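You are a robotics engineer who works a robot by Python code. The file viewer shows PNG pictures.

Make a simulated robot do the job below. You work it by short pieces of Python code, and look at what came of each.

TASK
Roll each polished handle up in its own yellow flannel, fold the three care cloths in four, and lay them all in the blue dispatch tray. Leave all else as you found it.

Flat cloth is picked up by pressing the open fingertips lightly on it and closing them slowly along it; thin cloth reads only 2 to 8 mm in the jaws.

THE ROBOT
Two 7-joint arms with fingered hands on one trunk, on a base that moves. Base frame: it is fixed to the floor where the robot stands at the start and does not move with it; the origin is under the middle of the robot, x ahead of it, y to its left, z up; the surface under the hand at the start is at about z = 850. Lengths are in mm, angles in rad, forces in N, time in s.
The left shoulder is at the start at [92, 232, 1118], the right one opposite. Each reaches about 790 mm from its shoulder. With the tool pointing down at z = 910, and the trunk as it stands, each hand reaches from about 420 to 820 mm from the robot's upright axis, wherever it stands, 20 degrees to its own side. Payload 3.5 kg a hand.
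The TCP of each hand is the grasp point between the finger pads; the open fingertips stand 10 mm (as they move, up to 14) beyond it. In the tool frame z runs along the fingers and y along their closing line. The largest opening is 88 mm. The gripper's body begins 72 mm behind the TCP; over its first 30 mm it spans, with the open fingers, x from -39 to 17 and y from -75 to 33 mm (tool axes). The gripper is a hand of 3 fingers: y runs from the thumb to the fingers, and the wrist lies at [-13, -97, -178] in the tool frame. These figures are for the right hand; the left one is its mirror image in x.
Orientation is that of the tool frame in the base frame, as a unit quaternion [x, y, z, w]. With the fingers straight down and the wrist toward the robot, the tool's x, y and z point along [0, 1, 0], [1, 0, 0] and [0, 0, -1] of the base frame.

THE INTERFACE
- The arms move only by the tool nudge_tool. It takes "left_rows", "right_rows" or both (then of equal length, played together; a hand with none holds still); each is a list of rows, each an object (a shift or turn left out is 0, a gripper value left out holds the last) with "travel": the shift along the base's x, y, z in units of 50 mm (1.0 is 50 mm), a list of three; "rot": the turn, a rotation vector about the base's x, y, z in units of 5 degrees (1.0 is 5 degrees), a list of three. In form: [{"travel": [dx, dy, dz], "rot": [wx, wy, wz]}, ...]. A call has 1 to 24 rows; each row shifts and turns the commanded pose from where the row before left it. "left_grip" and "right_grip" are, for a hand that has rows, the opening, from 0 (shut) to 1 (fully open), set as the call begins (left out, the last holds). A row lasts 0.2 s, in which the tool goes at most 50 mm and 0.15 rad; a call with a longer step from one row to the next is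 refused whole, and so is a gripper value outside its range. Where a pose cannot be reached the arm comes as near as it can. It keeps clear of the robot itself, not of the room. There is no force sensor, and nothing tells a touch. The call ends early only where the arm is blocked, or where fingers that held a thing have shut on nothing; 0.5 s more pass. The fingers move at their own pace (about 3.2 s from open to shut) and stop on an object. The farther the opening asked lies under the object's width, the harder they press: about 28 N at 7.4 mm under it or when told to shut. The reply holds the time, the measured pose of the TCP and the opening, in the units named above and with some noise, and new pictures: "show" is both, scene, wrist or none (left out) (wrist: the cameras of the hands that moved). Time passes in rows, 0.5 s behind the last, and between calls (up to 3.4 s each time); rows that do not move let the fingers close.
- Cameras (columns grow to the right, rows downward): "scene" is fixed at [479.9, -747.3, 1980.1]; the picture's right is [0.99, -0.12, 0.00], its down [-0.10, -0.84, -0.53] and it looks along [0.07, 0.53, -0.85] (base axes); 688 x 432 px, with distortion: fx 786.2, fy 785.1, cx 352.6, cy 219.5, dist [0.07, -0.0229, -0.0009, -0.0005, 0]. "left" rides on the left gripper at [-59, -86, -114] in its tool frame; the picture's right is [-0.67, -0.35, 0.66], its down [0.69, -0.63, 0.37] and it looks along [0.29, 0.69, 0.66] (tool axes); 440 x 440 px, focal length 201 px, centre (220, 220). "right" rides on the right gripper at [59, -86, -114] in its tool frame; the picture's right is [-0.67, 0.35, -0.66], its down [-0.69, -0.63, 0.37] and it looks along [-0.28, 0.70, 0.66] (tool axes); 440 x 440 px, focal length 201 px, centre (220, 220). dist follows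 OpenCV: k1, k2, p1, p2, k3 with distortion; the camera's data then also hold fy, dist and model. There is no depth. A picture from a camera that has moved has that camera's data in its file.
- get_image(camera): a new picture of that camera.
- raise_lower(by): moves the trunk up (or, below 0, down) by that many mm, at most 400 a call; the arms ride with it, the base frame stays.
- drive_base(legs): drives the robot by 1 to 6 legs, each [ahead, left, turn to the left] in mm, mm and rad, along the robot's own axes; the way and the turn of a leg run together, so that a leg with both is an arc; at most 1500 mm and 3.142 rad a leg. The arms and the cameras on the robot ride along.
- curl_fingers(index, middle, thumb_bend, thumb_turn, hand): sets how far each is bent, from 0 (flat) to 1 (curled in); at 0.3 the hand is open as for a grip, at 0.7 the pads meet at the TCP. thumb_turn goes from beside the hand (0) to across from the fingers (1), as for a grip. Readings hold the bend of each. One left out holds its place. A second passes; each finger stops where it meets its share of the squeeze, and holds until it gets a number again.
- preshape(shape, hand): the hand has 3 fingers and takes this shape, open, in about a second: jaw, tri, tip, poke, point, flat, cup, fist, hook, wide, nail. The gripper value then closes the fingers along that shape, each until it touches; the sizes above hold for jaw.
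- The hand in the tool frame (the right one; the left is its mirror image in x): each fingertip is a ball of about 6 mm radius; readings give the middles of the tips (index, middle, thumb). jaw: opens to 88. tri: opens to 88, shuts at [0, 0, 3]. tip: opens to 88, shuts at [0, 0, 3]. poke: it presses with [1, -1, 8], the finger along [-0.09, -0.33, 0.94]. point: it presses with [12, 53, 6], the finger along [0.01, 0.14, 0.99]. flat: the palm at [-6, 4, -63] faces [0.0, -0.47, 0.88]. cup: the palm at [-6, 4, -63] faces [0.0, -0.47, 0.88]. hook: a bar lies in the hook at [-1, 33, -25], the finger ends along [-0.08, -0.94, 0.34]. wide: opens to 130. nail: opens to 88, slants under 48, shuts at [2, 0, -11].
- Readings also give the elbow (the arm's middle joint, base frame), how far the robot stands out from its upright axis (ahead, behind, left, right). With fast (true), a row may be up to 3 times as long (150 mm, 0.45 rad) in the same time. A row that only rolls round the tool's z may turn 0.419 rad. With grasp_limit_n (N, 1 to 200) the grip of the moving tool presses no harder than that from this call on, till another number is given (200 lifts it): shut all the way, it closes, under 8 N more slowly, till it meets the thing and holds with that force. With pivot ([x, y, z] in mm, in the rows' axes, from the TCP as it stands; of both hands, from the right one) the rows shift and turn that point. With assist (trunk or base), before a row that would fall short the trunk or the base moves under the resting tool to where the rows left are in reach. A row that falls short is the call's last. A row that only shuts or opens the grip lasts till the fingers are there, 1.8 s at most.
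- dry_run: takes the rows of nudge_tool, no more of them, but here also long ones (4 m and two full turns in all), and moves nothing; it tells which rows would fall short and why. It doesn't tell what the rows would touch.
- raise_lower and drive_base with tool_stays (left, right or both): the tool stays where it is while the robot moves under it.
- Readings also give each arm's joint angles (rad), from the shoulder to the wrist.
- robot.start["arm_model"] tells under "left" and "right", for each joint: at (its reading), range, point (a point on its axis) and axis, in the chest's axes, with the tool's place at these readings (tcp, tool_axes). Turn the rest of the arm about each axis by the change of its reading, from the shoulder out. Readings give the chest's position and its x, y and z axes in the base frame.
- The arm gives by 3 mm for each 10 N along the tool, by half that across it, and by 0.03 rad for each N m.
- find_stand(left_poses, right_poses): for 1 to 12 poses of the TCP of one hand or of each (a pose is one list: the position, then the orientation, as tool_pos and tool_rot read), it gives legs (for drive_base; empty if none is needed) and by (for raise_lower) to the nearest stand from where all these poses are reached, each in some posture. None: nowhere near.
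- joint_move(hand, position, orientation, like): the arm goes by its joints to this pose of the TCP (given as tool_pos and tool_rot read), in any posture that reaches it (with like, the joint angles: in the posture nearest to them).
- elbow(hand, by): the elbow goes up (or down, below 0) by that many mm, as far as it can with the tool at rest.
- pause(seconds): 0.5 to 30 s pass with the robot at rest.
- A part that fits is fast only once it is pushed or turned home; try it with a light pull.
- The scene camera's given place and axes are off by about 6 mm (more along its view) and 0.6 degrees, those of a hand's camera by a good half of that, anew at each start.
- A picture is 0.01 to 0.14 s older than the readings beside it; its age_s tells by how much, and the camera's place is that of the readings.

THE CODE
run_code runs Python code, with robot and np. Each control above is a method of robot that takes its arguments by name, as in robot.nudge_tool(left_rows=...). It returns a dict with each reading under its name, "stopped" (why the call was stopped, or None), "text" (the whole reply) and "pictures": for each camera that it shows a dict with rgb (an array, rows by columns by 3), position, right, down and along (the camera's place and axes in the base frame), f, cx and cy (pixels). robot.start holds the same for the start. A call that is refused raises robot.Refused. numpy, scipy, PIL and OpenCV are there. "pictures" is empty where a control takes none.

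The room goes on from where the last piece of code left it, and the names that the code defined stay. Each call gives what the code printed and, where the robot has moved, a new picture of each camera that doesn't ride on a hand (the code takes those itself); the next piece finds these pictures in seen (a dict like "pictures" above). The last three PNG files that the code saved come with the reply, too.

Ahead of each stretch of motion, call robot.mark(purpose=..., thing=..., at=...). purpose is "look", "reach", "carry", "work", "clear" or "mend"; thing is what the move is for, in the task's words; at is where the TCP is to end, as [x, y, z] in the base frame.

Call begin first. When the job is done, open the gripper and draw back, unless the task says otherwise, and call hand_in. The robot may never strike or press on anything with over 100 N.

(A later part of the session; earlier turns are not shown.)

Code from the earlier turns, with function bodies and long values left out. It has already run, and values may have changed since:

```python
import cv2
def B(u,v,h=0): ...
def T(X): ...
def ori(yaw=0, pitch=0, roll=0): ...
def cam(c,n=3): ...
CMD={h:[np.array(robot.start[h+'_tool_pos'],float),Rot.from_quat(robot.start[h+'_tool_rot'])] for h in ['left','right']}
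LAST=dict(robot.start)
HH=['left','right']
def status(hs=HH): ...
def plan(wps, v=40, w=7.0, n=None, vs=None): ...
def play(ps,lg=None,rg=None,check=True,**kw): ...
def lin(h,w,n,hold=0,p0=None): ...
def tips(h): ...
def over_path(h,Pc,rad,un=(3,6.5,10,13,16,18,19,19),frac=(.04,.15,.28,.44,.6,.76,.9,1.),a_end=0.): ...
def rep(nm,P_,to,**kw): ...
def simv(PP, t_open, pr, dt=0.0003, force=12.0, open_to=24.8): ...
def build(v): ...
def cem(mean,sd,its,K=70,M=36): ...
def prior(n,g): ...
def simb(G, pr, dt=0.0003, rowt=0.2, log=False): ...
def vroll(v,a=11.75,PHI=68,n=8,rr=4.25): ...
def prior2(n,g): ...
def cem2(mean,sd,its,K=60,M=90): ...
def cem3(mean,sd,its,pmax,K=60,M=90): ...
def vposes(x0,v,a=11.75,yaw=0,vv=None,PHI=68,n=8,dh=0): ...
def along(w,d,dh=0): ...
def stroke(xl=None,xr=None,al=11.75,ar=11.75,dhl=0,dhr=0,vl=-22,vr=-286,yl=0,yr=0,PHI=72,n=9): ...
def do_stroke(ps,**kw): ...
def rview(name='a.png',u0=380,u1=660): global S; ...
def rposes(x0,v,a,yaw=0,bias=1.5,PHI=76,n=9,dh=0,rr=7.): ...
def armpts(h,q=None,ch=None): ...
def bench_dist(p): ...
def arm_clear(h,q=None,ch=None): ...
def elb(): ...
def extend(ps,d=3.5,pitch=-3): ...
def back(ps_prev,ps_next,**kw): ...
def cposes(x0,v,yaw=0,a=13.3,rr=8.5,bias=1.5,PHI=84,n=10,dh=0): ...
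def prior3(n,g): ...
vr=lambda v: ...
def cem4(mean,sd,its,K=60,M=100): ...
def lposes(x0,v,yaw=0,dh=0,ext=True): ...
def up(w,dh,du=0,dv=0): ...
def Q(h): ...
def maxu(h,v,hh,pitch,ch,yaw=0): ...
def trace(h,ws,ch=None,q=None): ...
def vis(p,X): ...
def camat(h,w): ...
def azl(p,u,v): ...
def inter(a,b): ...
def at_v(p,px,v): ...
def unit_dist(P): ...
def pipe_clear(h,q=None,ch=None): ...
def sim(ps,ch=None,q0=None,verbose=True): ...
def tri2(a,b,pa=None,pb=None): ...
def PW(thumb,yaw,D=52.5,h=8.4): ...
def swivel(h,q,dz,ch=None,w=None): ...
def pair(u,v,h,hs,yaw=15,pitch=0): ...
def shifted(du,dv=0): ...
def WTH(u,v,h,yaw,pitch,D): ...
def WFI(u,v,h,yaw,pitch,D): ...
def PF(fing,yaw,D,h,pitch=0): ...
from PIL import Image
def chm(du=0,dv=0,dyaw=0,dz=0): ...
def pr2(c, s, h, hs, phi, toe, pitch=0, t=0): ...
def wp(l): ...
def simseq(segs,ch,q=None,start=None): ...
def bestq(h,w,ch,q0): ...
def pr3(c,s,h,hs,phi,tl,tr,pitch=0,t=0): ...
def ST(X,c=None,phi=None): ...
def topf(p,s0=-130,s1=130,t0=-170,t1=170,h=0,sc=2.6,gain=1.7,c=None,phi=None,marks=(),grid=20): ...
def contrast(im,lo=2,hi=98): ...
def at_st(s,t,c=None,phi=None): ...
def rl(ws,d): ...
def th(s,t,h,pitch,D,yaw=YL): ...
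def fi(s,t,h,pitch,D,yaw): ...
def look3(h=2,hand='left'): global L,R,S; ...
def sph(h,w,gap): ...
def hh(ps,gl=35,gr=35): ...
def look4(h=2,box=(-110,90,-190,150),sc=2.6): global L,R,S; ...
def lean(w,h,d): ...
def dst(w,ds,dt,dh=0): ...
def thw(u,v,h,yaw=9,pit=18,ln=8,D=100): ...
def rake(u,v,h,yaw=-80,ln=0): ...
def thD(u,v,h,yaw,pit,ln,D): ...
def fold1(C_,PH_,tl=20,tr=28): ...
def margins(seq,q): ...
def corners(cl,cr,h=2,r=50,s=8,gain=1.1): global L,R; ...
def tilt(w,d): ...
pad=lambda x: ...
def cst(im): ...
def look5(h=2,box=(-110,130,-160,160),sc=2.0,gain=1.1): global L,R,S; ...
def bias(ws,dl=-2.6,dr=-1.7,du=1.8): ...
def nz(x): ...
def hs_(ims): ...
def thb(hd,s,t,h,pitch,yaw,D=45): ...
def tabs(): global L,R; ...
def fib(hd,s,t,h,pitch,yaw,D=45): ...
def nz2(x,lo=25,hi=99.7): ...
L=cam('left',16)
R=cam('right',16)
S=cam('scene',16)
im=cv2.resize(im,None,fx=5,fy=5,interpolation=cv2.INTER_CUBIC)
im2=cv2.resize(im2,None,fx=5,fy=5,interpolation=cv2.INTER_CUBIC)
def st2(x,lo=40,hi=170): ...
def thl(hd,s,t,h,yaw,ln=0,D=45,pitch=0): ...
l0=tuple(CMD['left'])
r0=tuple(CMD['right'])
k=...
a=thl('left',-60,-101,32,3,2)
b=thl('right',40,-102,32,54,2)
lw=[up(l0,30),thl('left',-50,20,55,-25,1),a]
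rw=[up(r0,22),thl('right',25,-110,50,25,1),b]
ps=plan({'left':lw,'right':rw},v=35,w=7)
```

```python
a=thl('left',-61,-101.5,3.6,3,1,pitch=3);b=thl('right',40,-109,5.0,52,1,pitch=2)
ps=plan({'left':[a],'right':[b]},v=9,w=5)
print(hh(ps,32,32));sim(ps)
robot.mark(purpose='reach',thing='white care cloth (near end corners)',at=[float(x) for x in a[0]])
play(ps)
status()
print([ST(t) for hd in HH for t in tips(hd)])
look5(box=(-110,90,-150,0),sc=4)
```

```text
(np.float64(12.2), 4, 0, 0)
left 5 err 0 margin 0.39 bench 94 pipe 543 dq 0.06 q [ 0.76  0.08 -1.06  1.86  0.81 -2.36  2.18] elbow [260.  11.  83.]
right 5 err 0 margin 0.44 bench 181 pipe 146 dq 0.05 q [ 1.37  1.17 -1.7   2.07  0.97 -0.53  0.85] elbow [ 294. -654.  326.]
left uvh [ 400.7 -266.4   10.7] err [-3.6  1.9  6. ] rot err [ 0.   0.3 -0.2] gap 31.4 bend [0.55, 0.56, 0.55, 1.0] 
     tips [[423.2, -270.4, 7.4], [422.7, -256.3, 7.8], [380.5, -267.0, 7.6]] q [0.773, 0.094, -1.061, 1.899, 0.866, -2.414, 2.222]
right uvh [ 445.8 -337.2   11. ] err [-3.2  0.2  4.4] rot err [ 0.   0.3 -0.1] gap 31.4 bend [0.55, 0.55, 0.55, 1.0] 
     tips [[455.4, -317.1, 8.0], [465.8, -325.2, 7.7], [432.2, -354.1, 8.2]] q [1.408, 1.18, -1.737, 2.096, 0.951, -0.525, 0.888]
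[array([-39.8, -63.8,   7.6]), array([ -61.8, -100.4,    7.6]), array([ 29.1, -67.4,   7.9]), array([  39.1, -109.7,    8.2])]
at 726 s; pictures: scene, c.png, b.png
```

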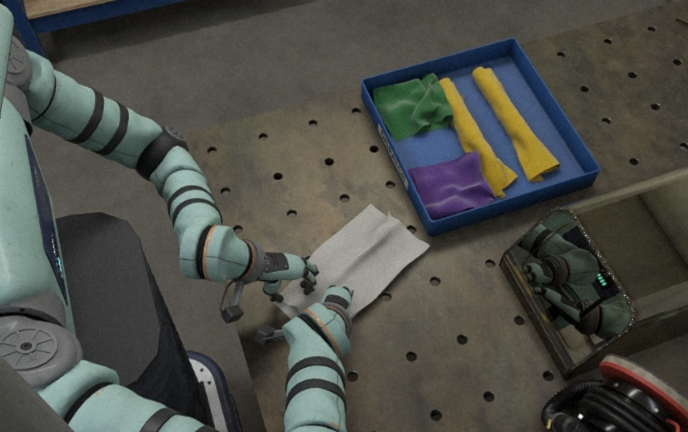

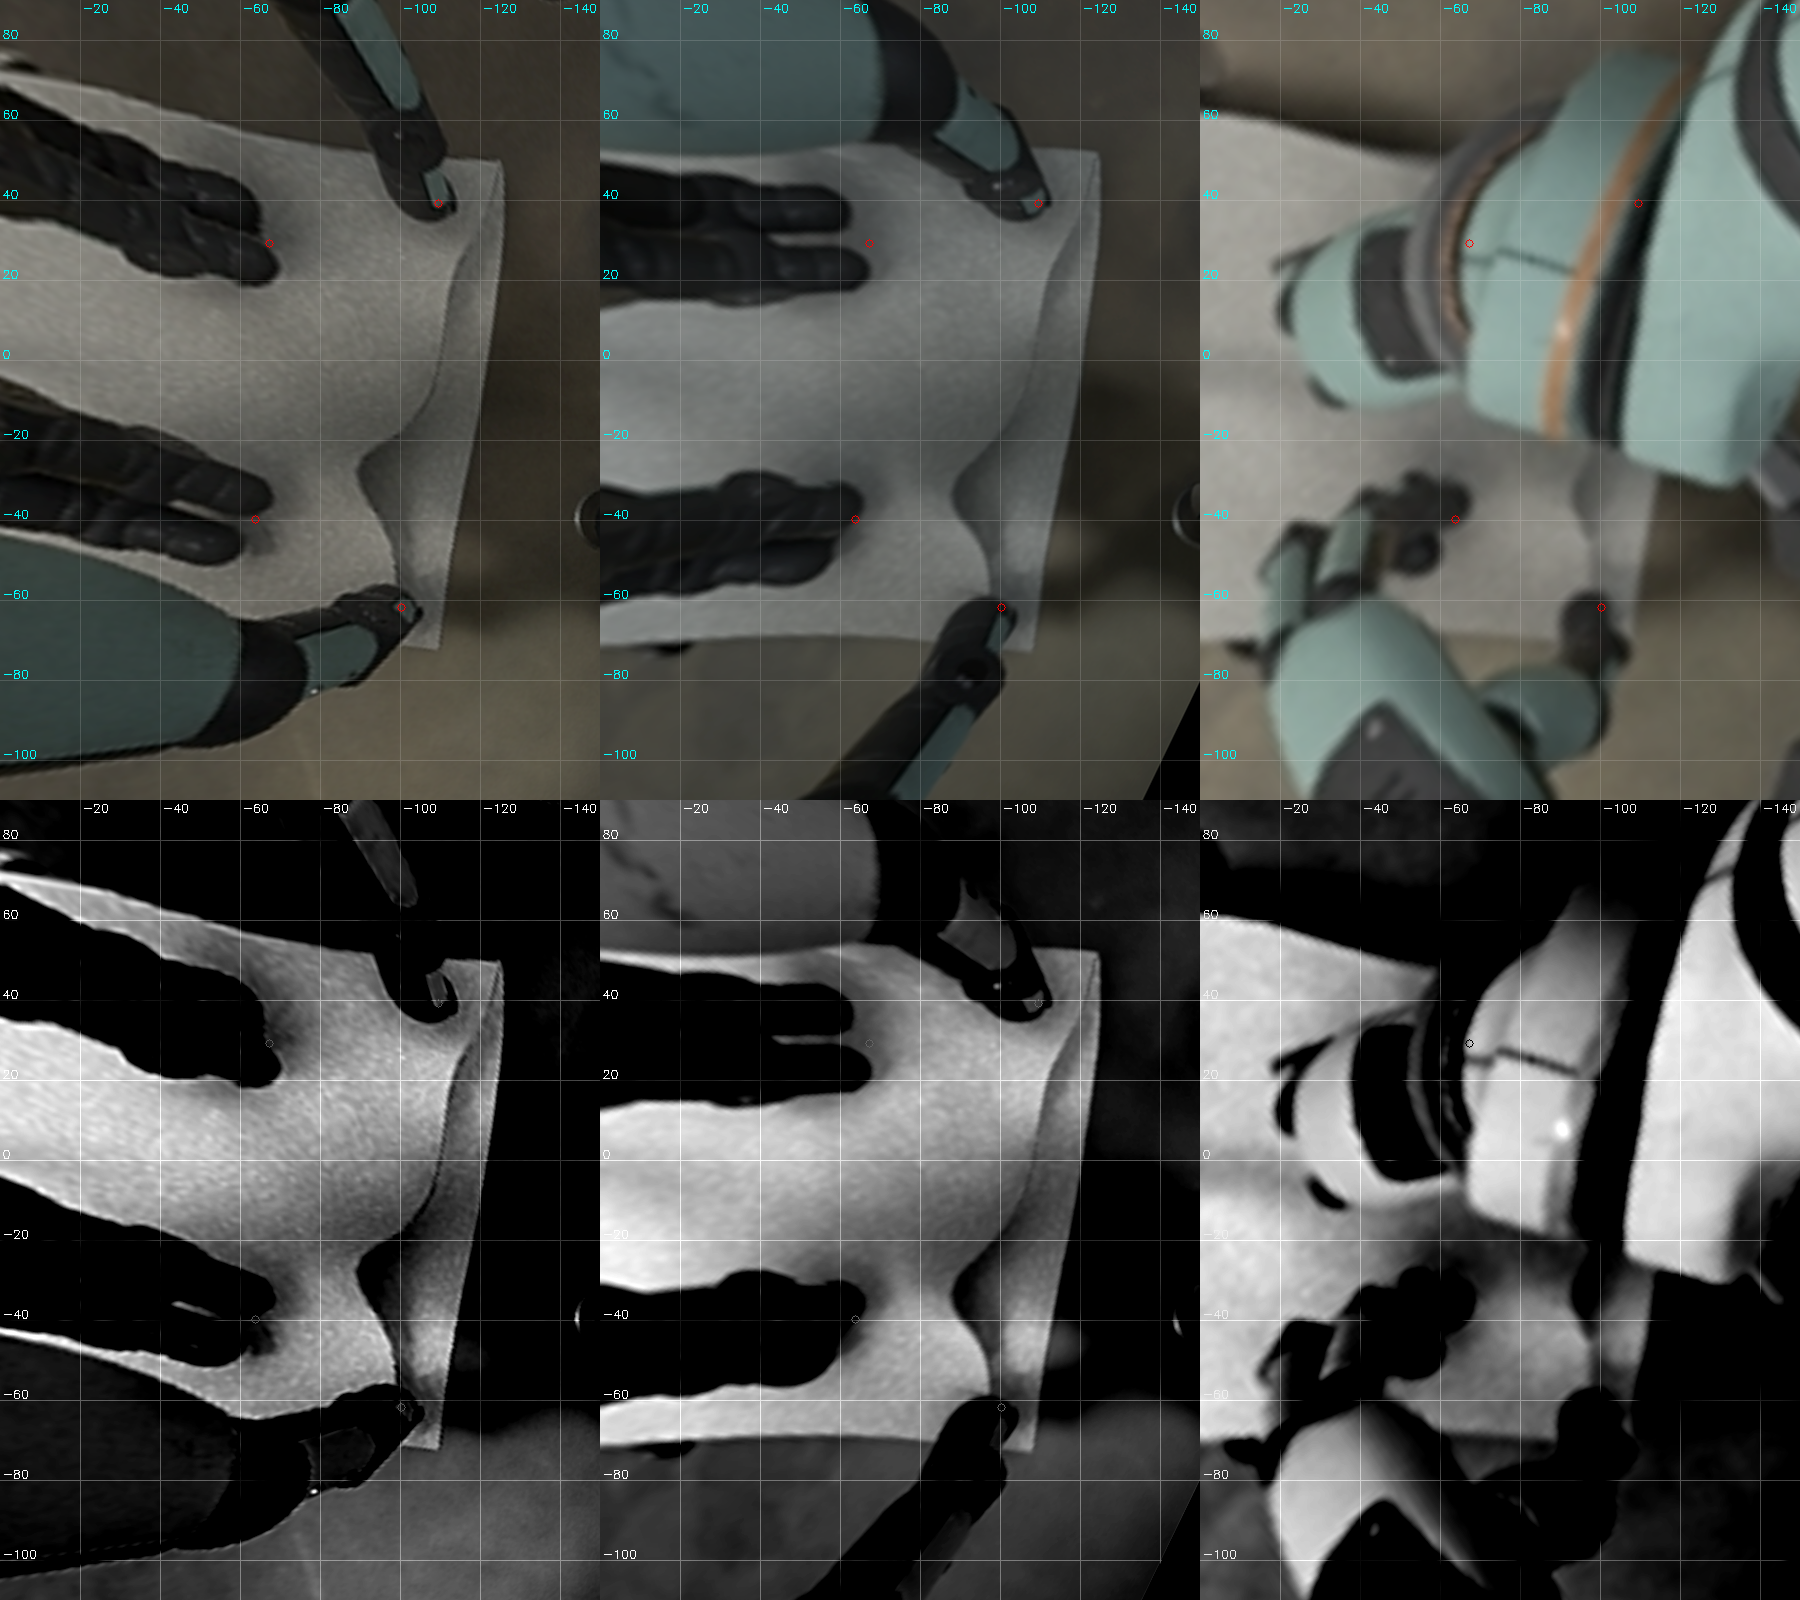

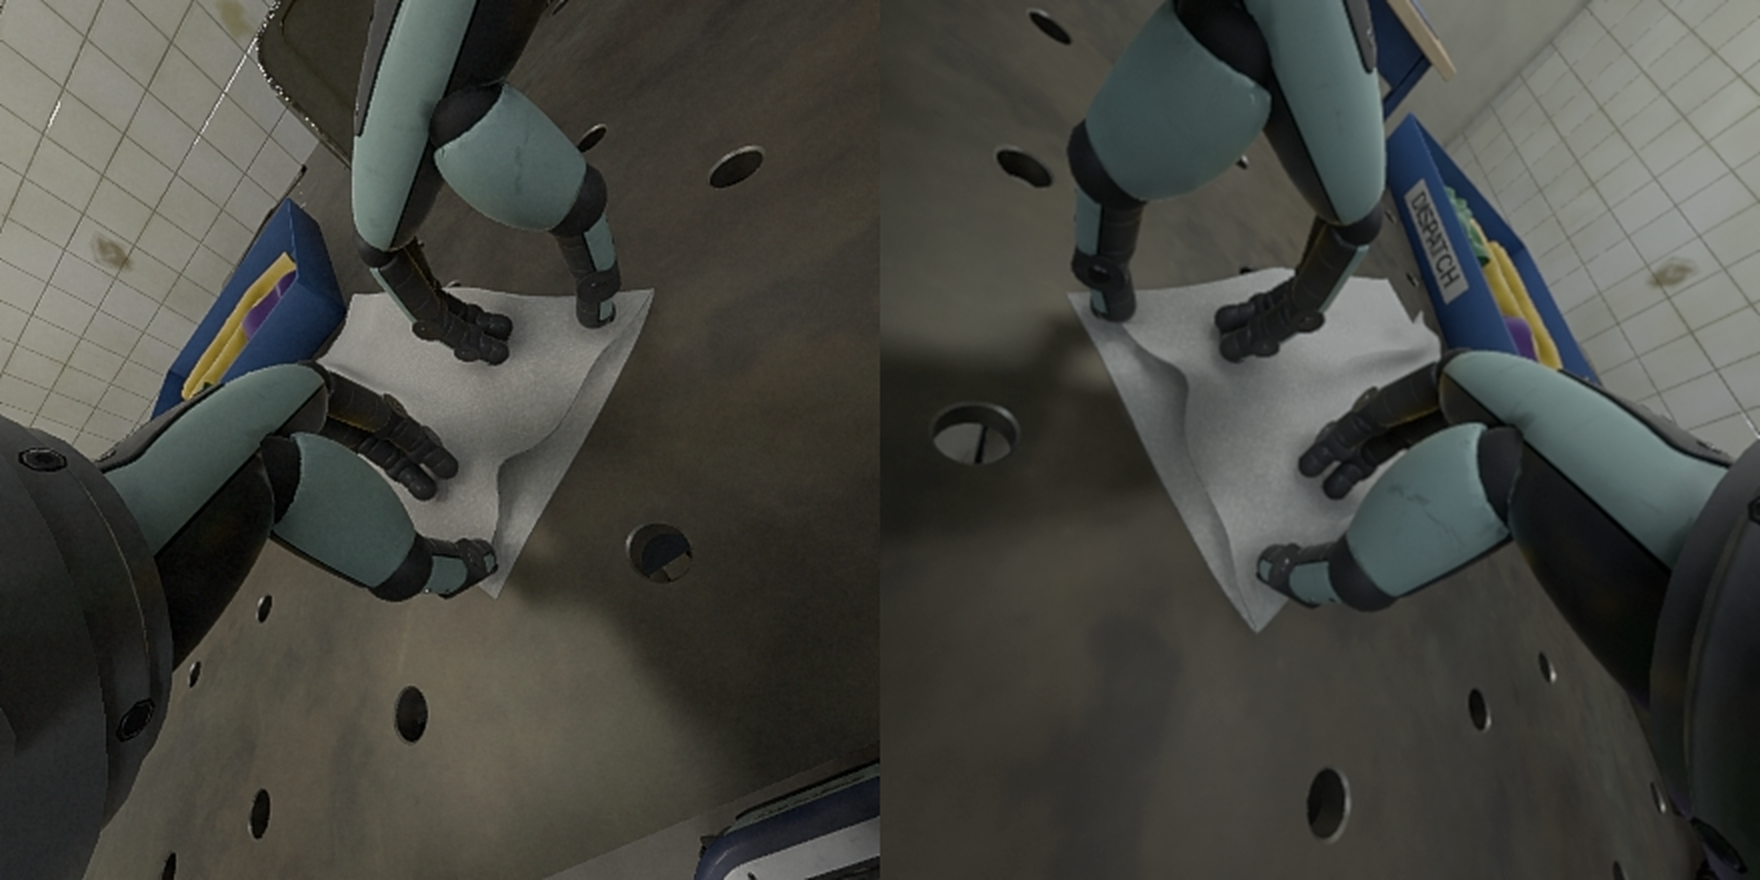

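```python
a0=tuple(CMD['left']);b0=tuple(CMD['right'])
a=lean(along(a0,10),'left',1.5);b=lean(along(up(b0,-1.2),4),'right',1.5)
ps={'left':lin('left',a,6,2),'right':lin('right',b,6,2,p0=up(b0,-1.2))}
print(hh(ps,10,10))
robot.mark(purpose='reach',thing='white care cloth (pinch near corners)',at=[float(x) for x in a[0]])
play(ps,0,0,grasp_limit_n=20)
status()
look5(box=(-110,90,-150,0),sc=4)
```

```text
(np.float64(11.7), 7, 0, 0)
left uvh [ 411.9 -266.5    9.2] err [-2.4  1.3  4.5] rot err [ 0.4  0.  -0.1] gap 0.0 bend [0.72, 0.72, 0.71, 1.0] 
     tips [[409.4, -271.4, 7.4], [410.4, -256.8, 6.8], [410.2, -264.4, 8.1]] q [0.81, 0.126, -1.07, 1.881, 0.86, -2.344, 2.215]
right uvh [ 449.4 -334.1    9.6] err [-2.1  0.2  4.2] rot err [-0.1  0.1 -0.2] gap 0.0 bend [0.72, 0.72, 0.65, 1.0] 
     tips [[443.7, -334.1, 8.0], [456.6, -338.4, 7.6], [443.0, -340.2, 8.9]] q [1.424, 1.166, -1.752, 2.07, 0.986, -0.492, 0.862]
at 729 s; pictures: scene, c.png, b.png
```

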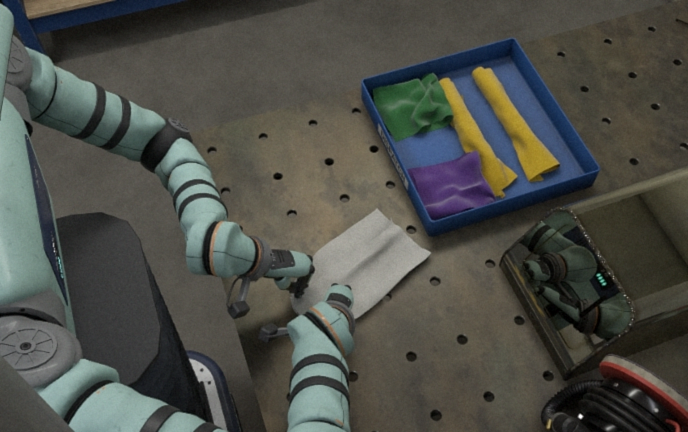

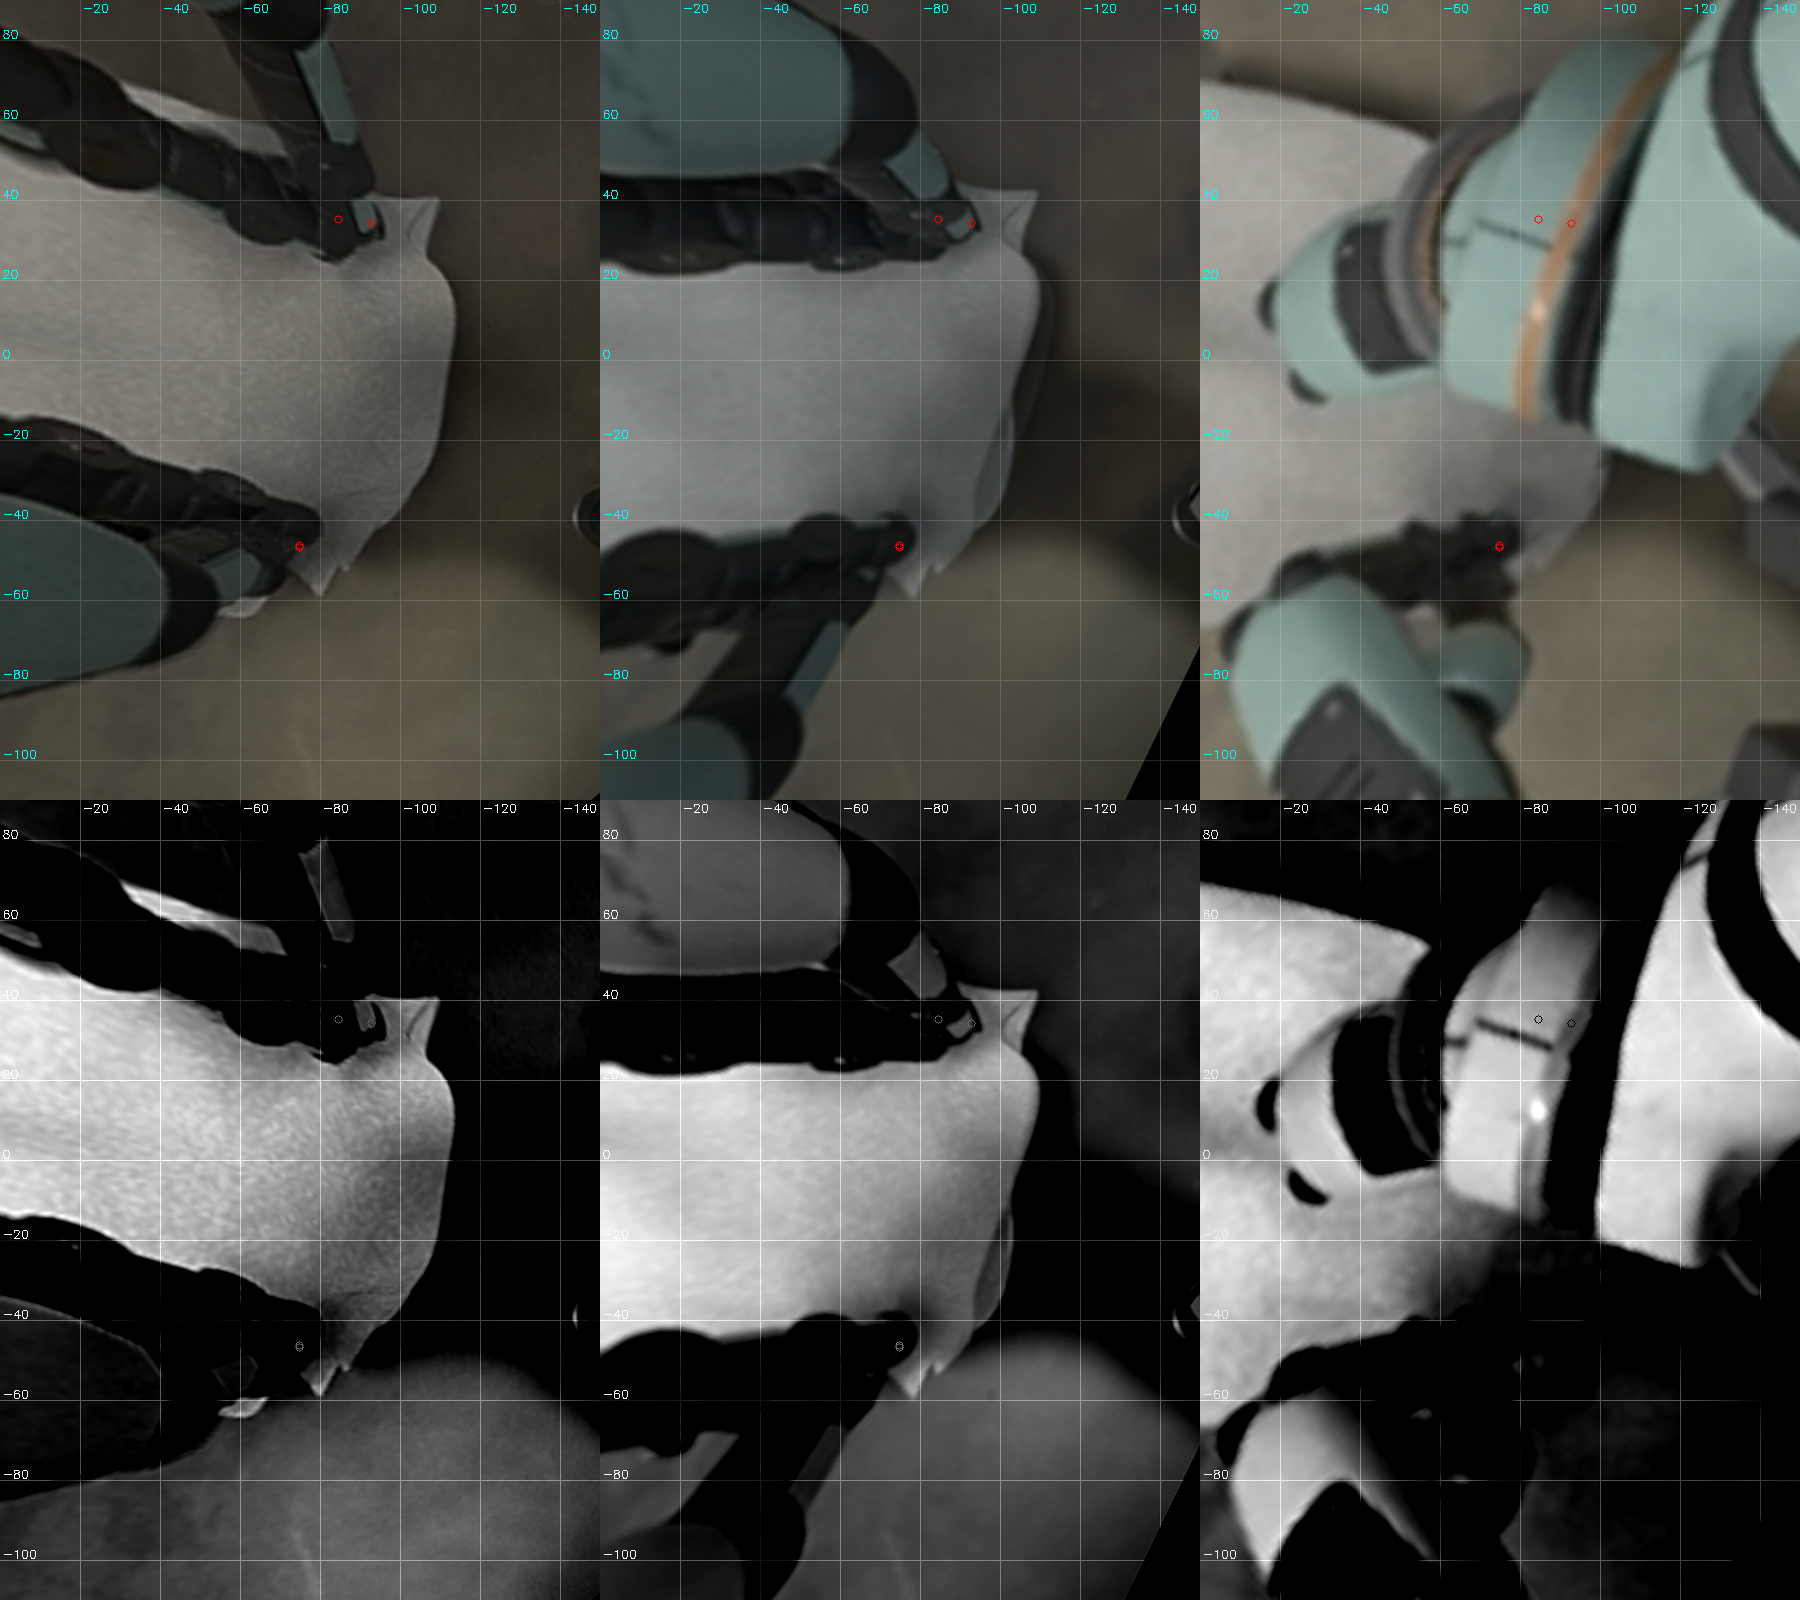

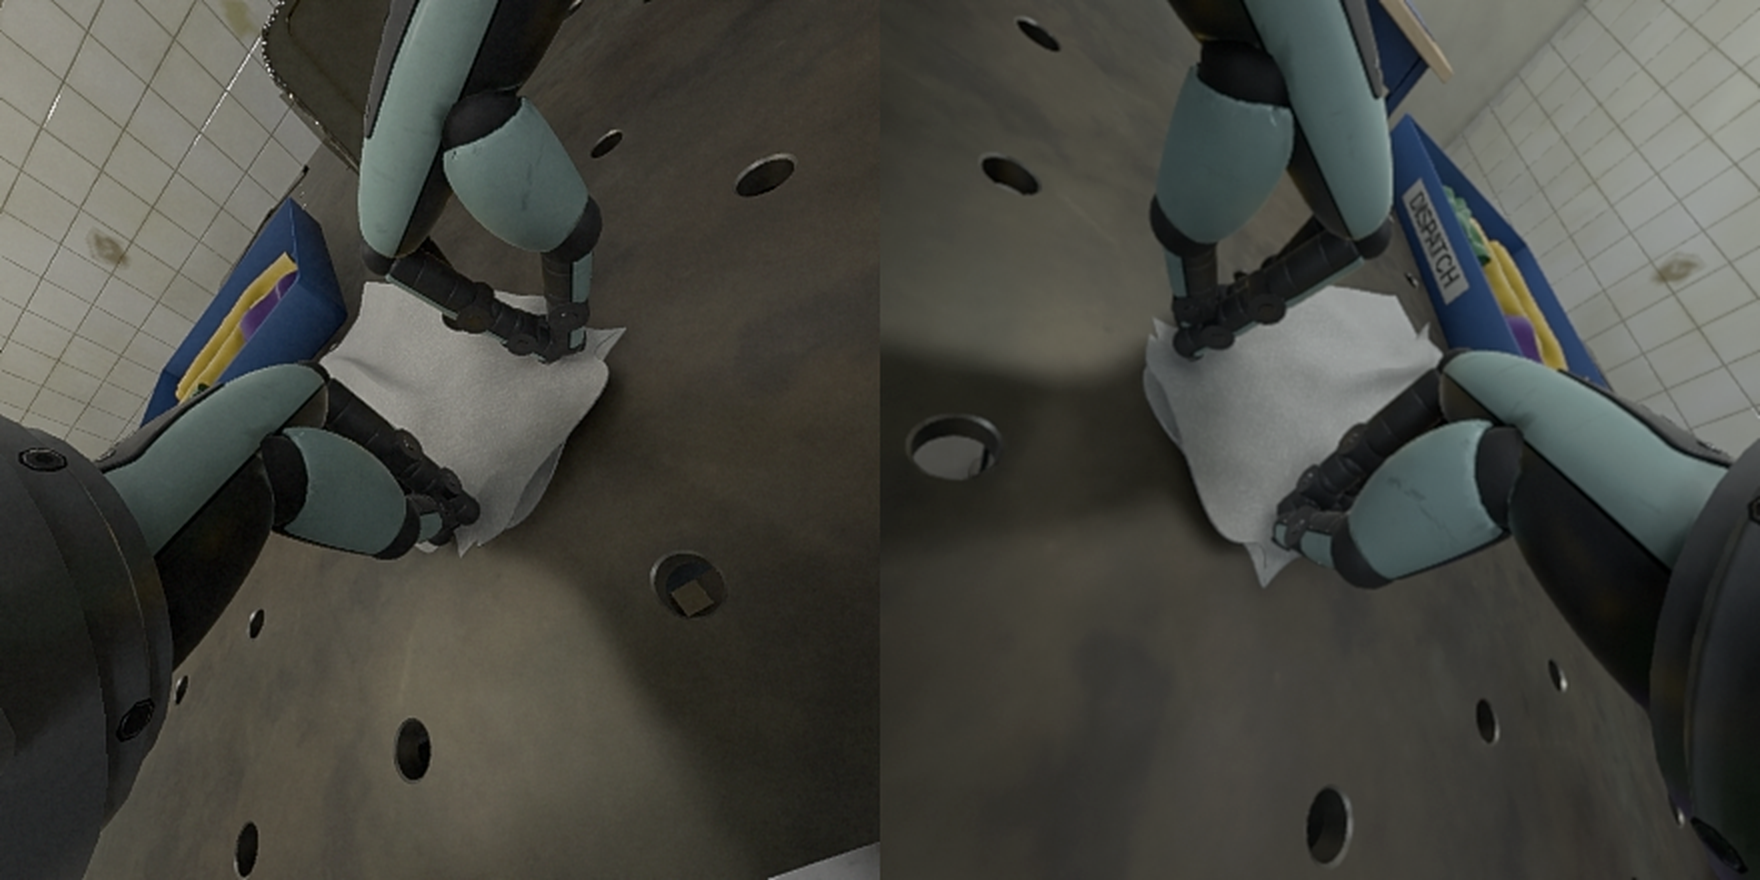

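```python
L=cam('left',16);R=cam('right',16)
def zz(p,x0,y0,w=90,s=10,lo=10,hi=150):
    im=cv2.resize(p['rgb'][y0:y0+w,x0:x0+w],None,fx=s,fy=s,interpolation=cv2.INTER_CUBIC)
    return (255*np.clip((im.astype(float)-lo)/(hi-lo),0,1)**0.7).astype(np.uint8)
Image.fromarray(np.vstack([np.hstack([zz(L,180,205),zz(R,105,125)]),np.hstack([zz(L,235,120),zz(R,160,215)])])).save('c.png')
print(LAST['left_fingertips'],LAST['right_fingertips'])
```

```text
[[-4.7, -2.8, 1.8], [9.8, -1.1, 2.0], [2.2, -1.6, 0.9]] [[4.3, -3.6, 1.7], [-8.4, 1.0, 1.7], [1.2, -8.8, 0.5]]
at 729 s; pictures: c.png
```

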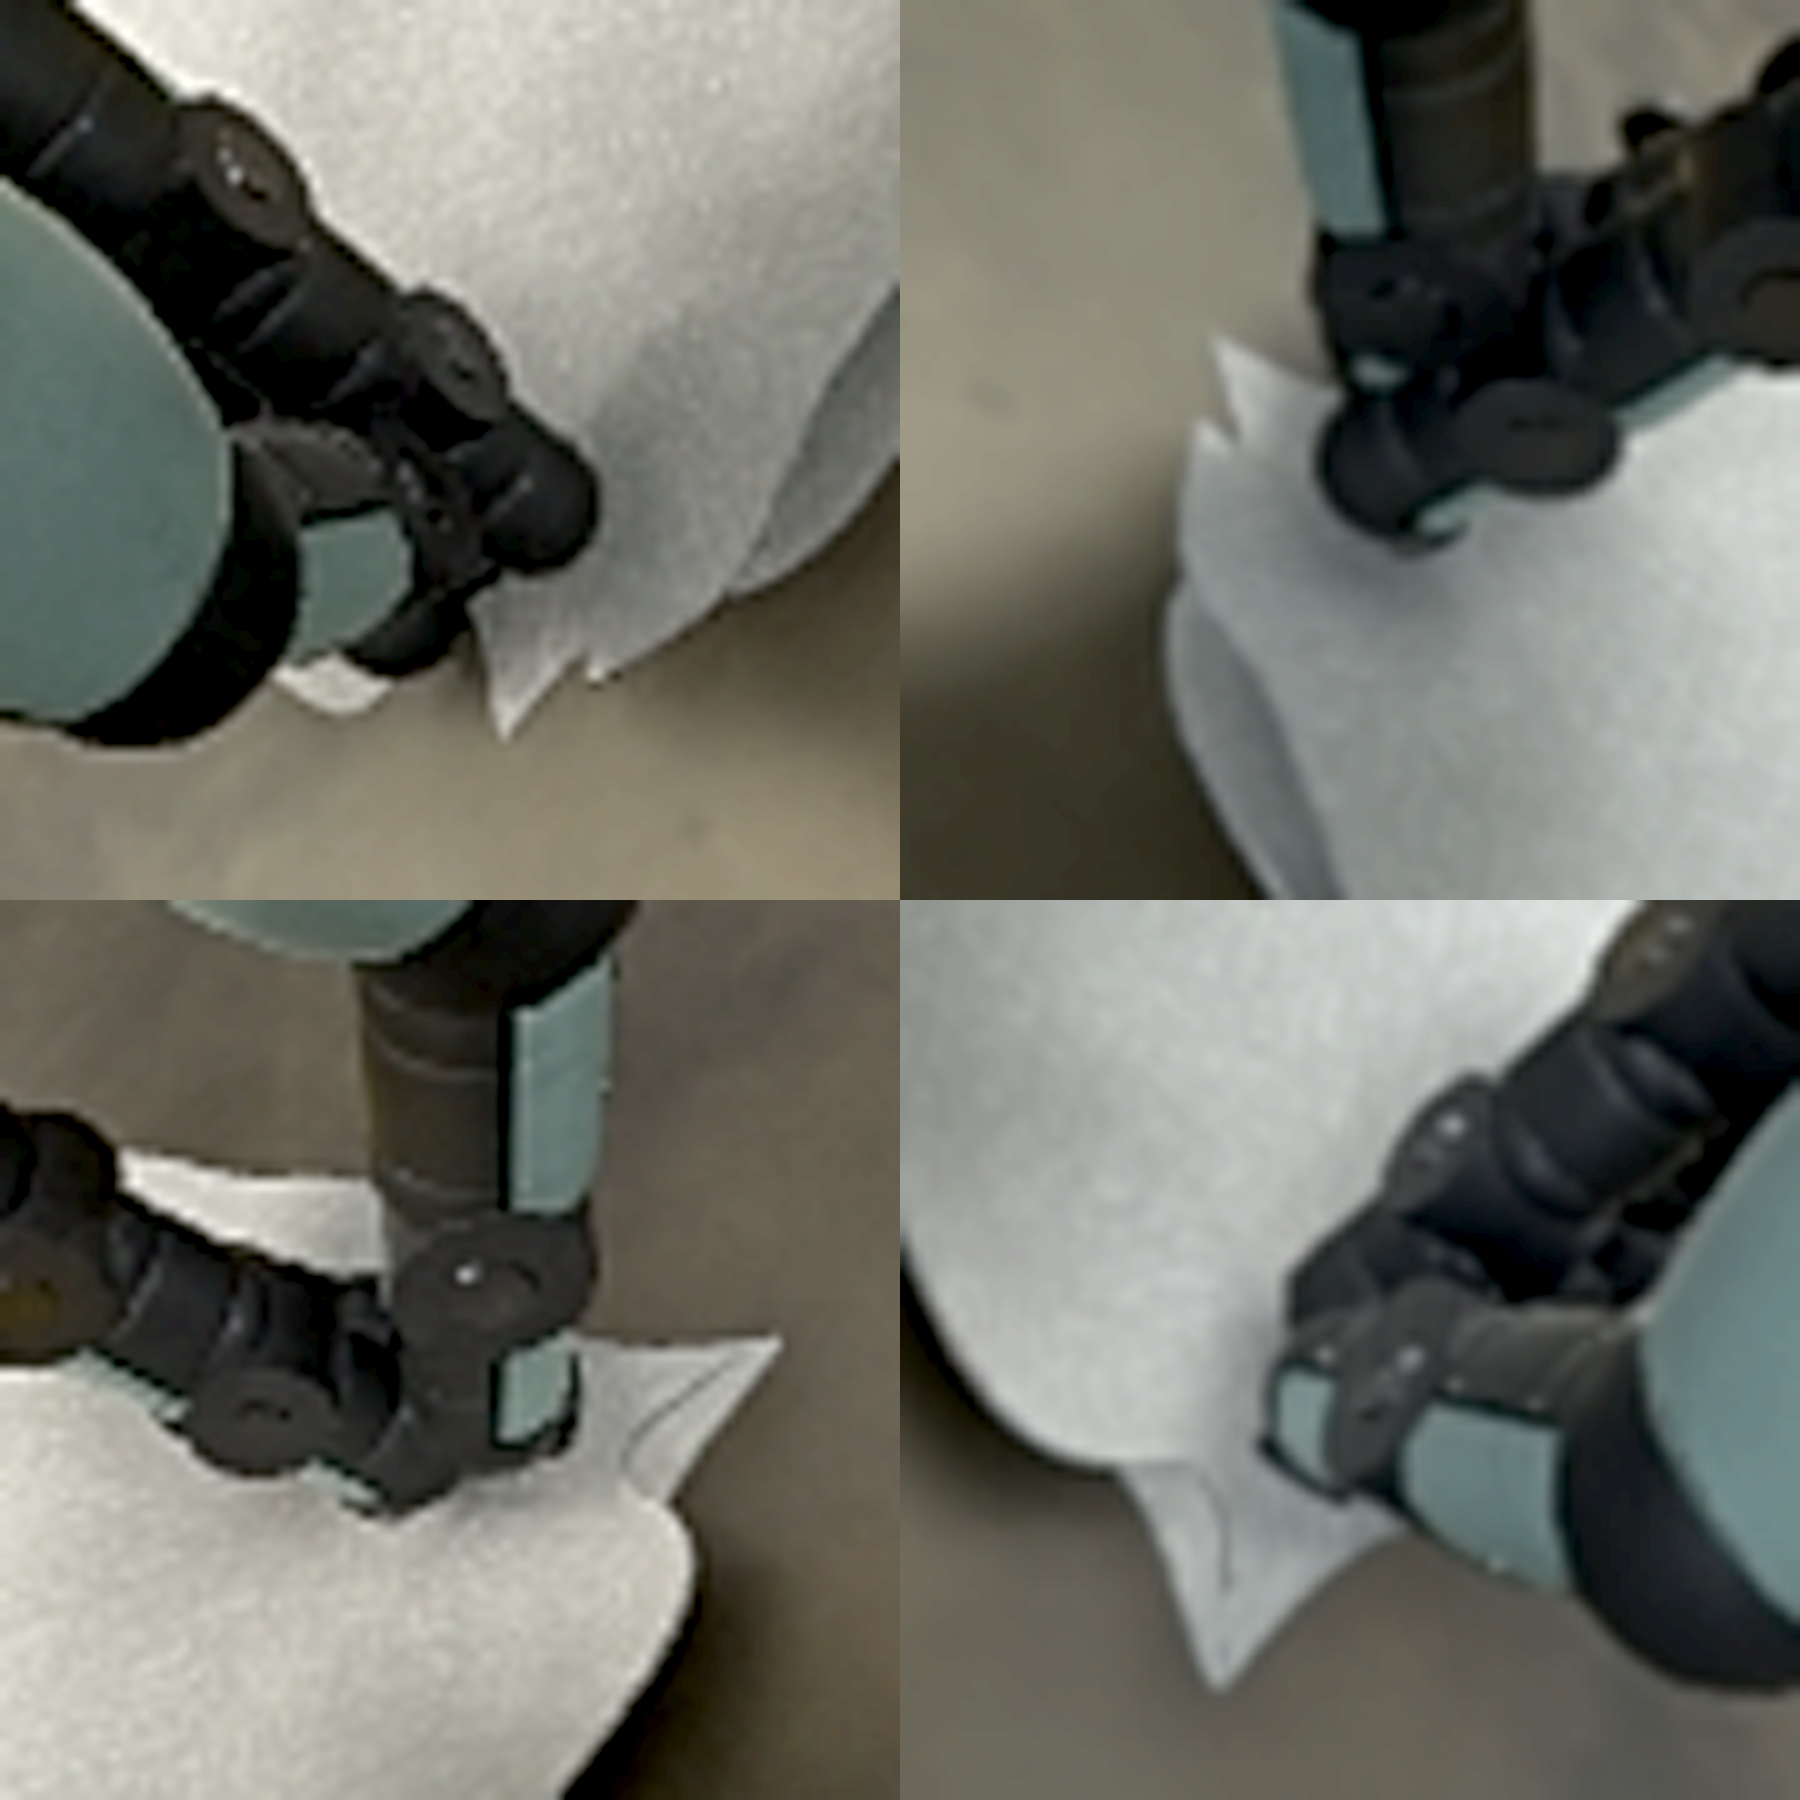

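```python
a=thl('left',-63,-103,4.8,3,1,D=55,pitch=3);b=thl('right',40,-111,5.3,52,1,D=55,pitch=3)
ps={'left':lin('left',a,7,2),'right':lin('right',b,7,2)}
print(hh(ps,42,42))
robot.mark(purpose='mend',thing='white care cloth (reopen missed pinches)',at=[float(x) for x in a[0]])
play(ps,42,42,grasp_limit_n=200)
status()
print([ST(t) for hd in HH for t in tips(hd)])
look5(box=(-110,110,-150,160),sc=2)
```

```text
(np.float64(10.6), 6, 0, 0)
left uvh [ 404.8 -265.9   11. ] err [-2.2  1.4  4.9] rot err [0.3 0.2 0. ] gap 45.8 bend [0.51, 0.51, 0.47, 1.0] 
     tips [[432.5, -269.4, 9.5], [430.9, -255.0, 9.3], [374.1, -267.2, 6.5]] q [0.784, 0.098, -1.059, 1.89, 0.873, -2.416, 2.227]
right uvh [ 448.2 -334.6   10.5] err [-2.2  0.1  3. ] rot err [ 0.2  0.1 -0.1] gap 21.1 bend [0.61, 0.58, 0.63, 1.0] 
     tips [[454.5, -318.6, 8.6], [467.1, -324.7, 8.4], [440.6, -344.4, 8.7]] q [1.382, 1.18, -1.712, 2.096, 0.916, -0.52, 0.904]
[array([-35.6, -56.1,   9.4]), array([ -65.4, -105.7,    6.5]), array([ 29.6, -67.5,   8.5]), array([ 36.2, -97.2,   8.7])]
at 733 s; pictures: scene, c.png, b.png
```

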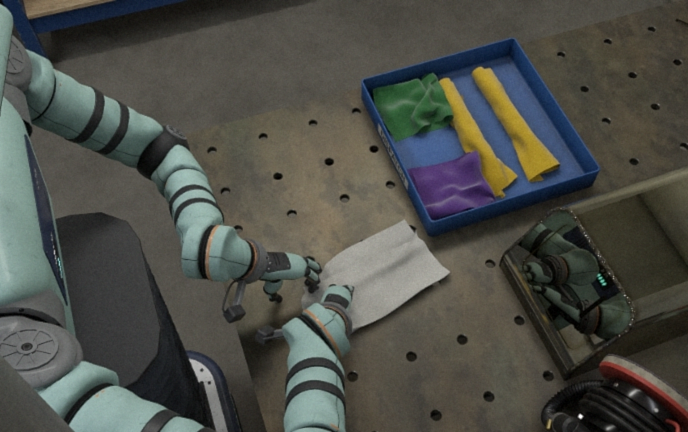

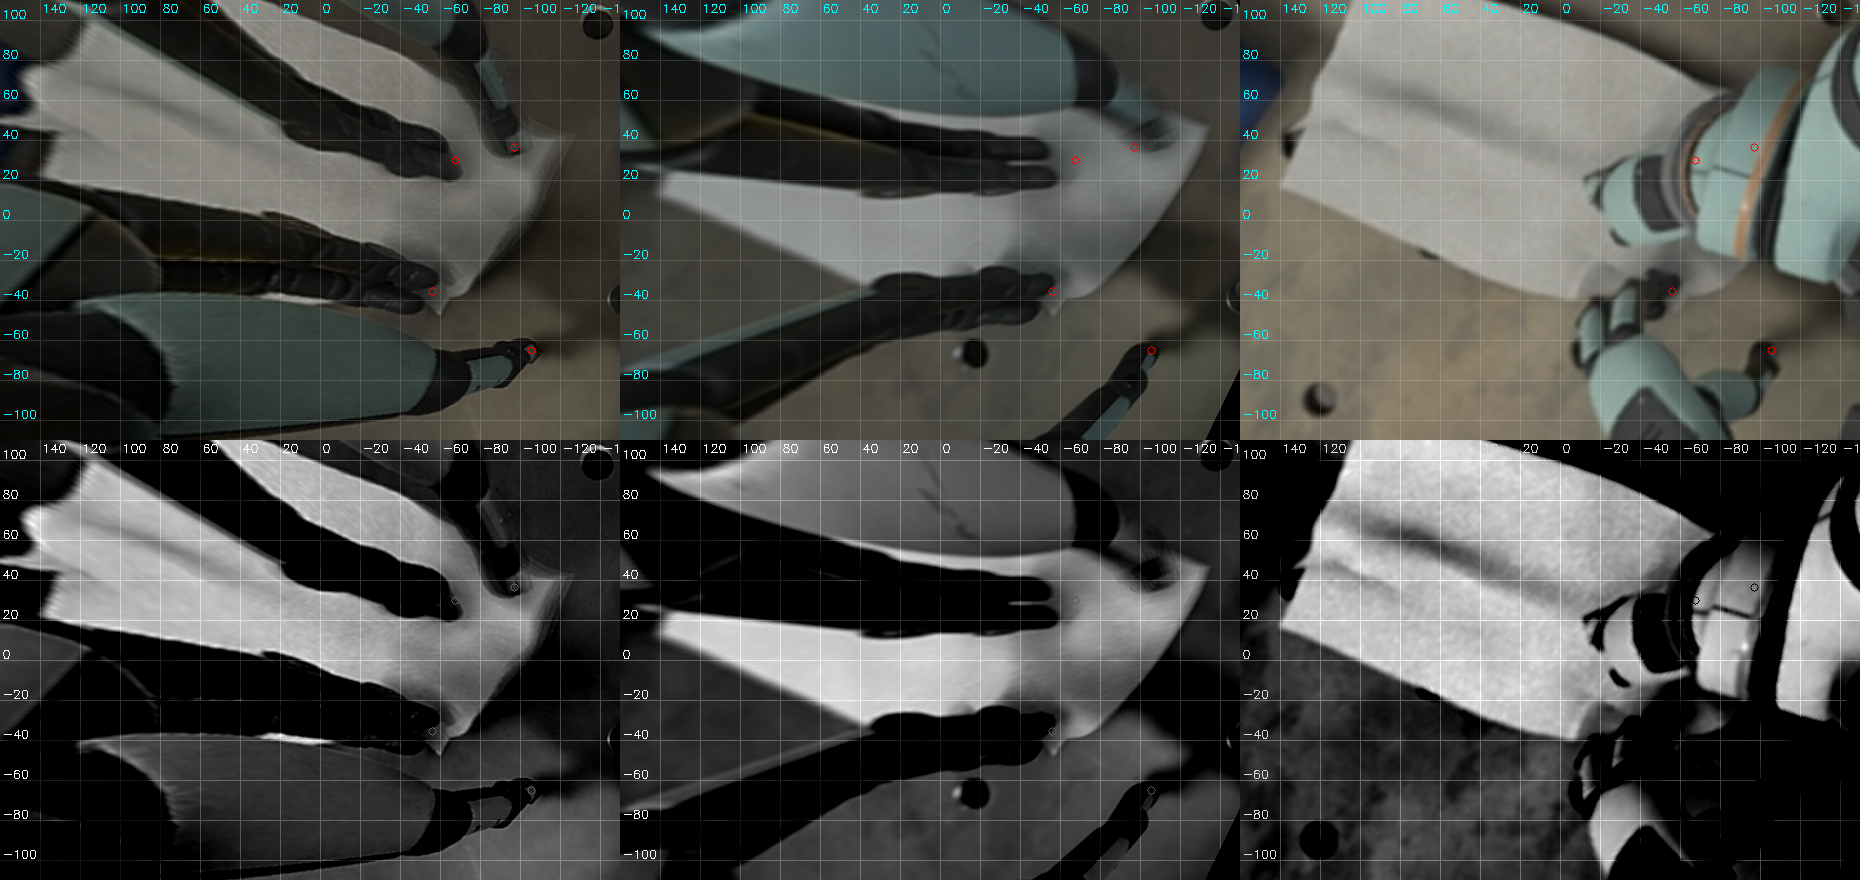

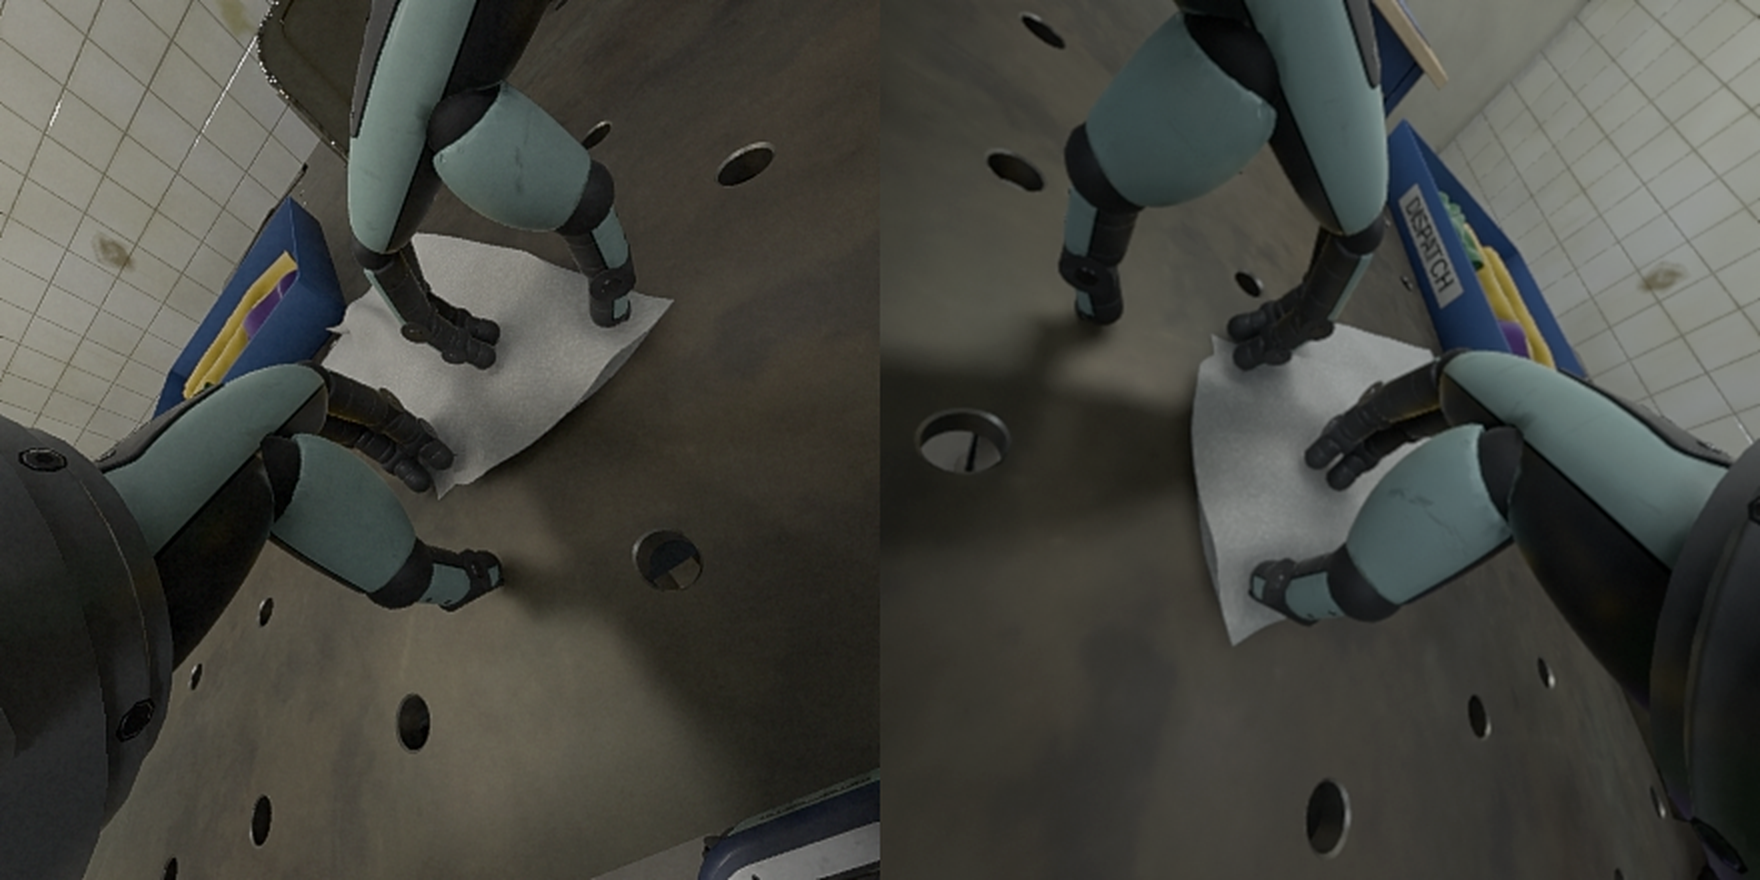

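```python
print(robot.get_image(camera='left')['right_finger_gap'])
C=np.array([530.,-305.]);PH=-78
look5(box=(-100,100,-160,150),sc=2)
a=topf(L,s0=-90,s1=90,t0=-150,t1=-30,h=3,sc=5,gain=1.0,grid=10);b=topf(R,s0=-90,s1=90,t0=-150,t1=-30,h=3,sc=5,gain=1.0,grid=10)
Image.fromarray(hs_([nz(a),nz(b)])).save('a.png')
```

```text
Traceback (most recent call last):
  File "code301", line 1, in <module>
    print(robot.get_image(camera='left')['right_finger_gap'])
          ~~~~~~~~~~~~~~~~~~~~~~~~~~~~~~^^^^^^^^^^^^^^^^^^^^
KeyError: 'right_finger_gap'
at 733 s; pictures: none, as the robot has not moved
```

```python
C=np.array([530.,-305.]);PH=-78
look5(box=(-100,100,-160,150),sc=2)
a=topf(L,s0=-90,s1=90,t0=-150,t1=-30,h=3,sc=5,gain=1.0,grid=10);b=topf(R,s0=-90,s1=90,t0=-150,t1=-30,h=3,sc=5,gain=1.0,grid=10)
Image.fromarray(hs_([nz(a),nz(b)])).save('a.png')
print([ST(t) for hd in HH for t in tips(hd)])
```

```text
[array([-62.3, -87.2,   9.4]), array([ -69.4, -144.7,    6.5]), array([  1.9, -71.1,   8.5]), array([ 20. , -95.7,   8.7])]
at 733 s; pictures: c.png, b.png, a.png
```

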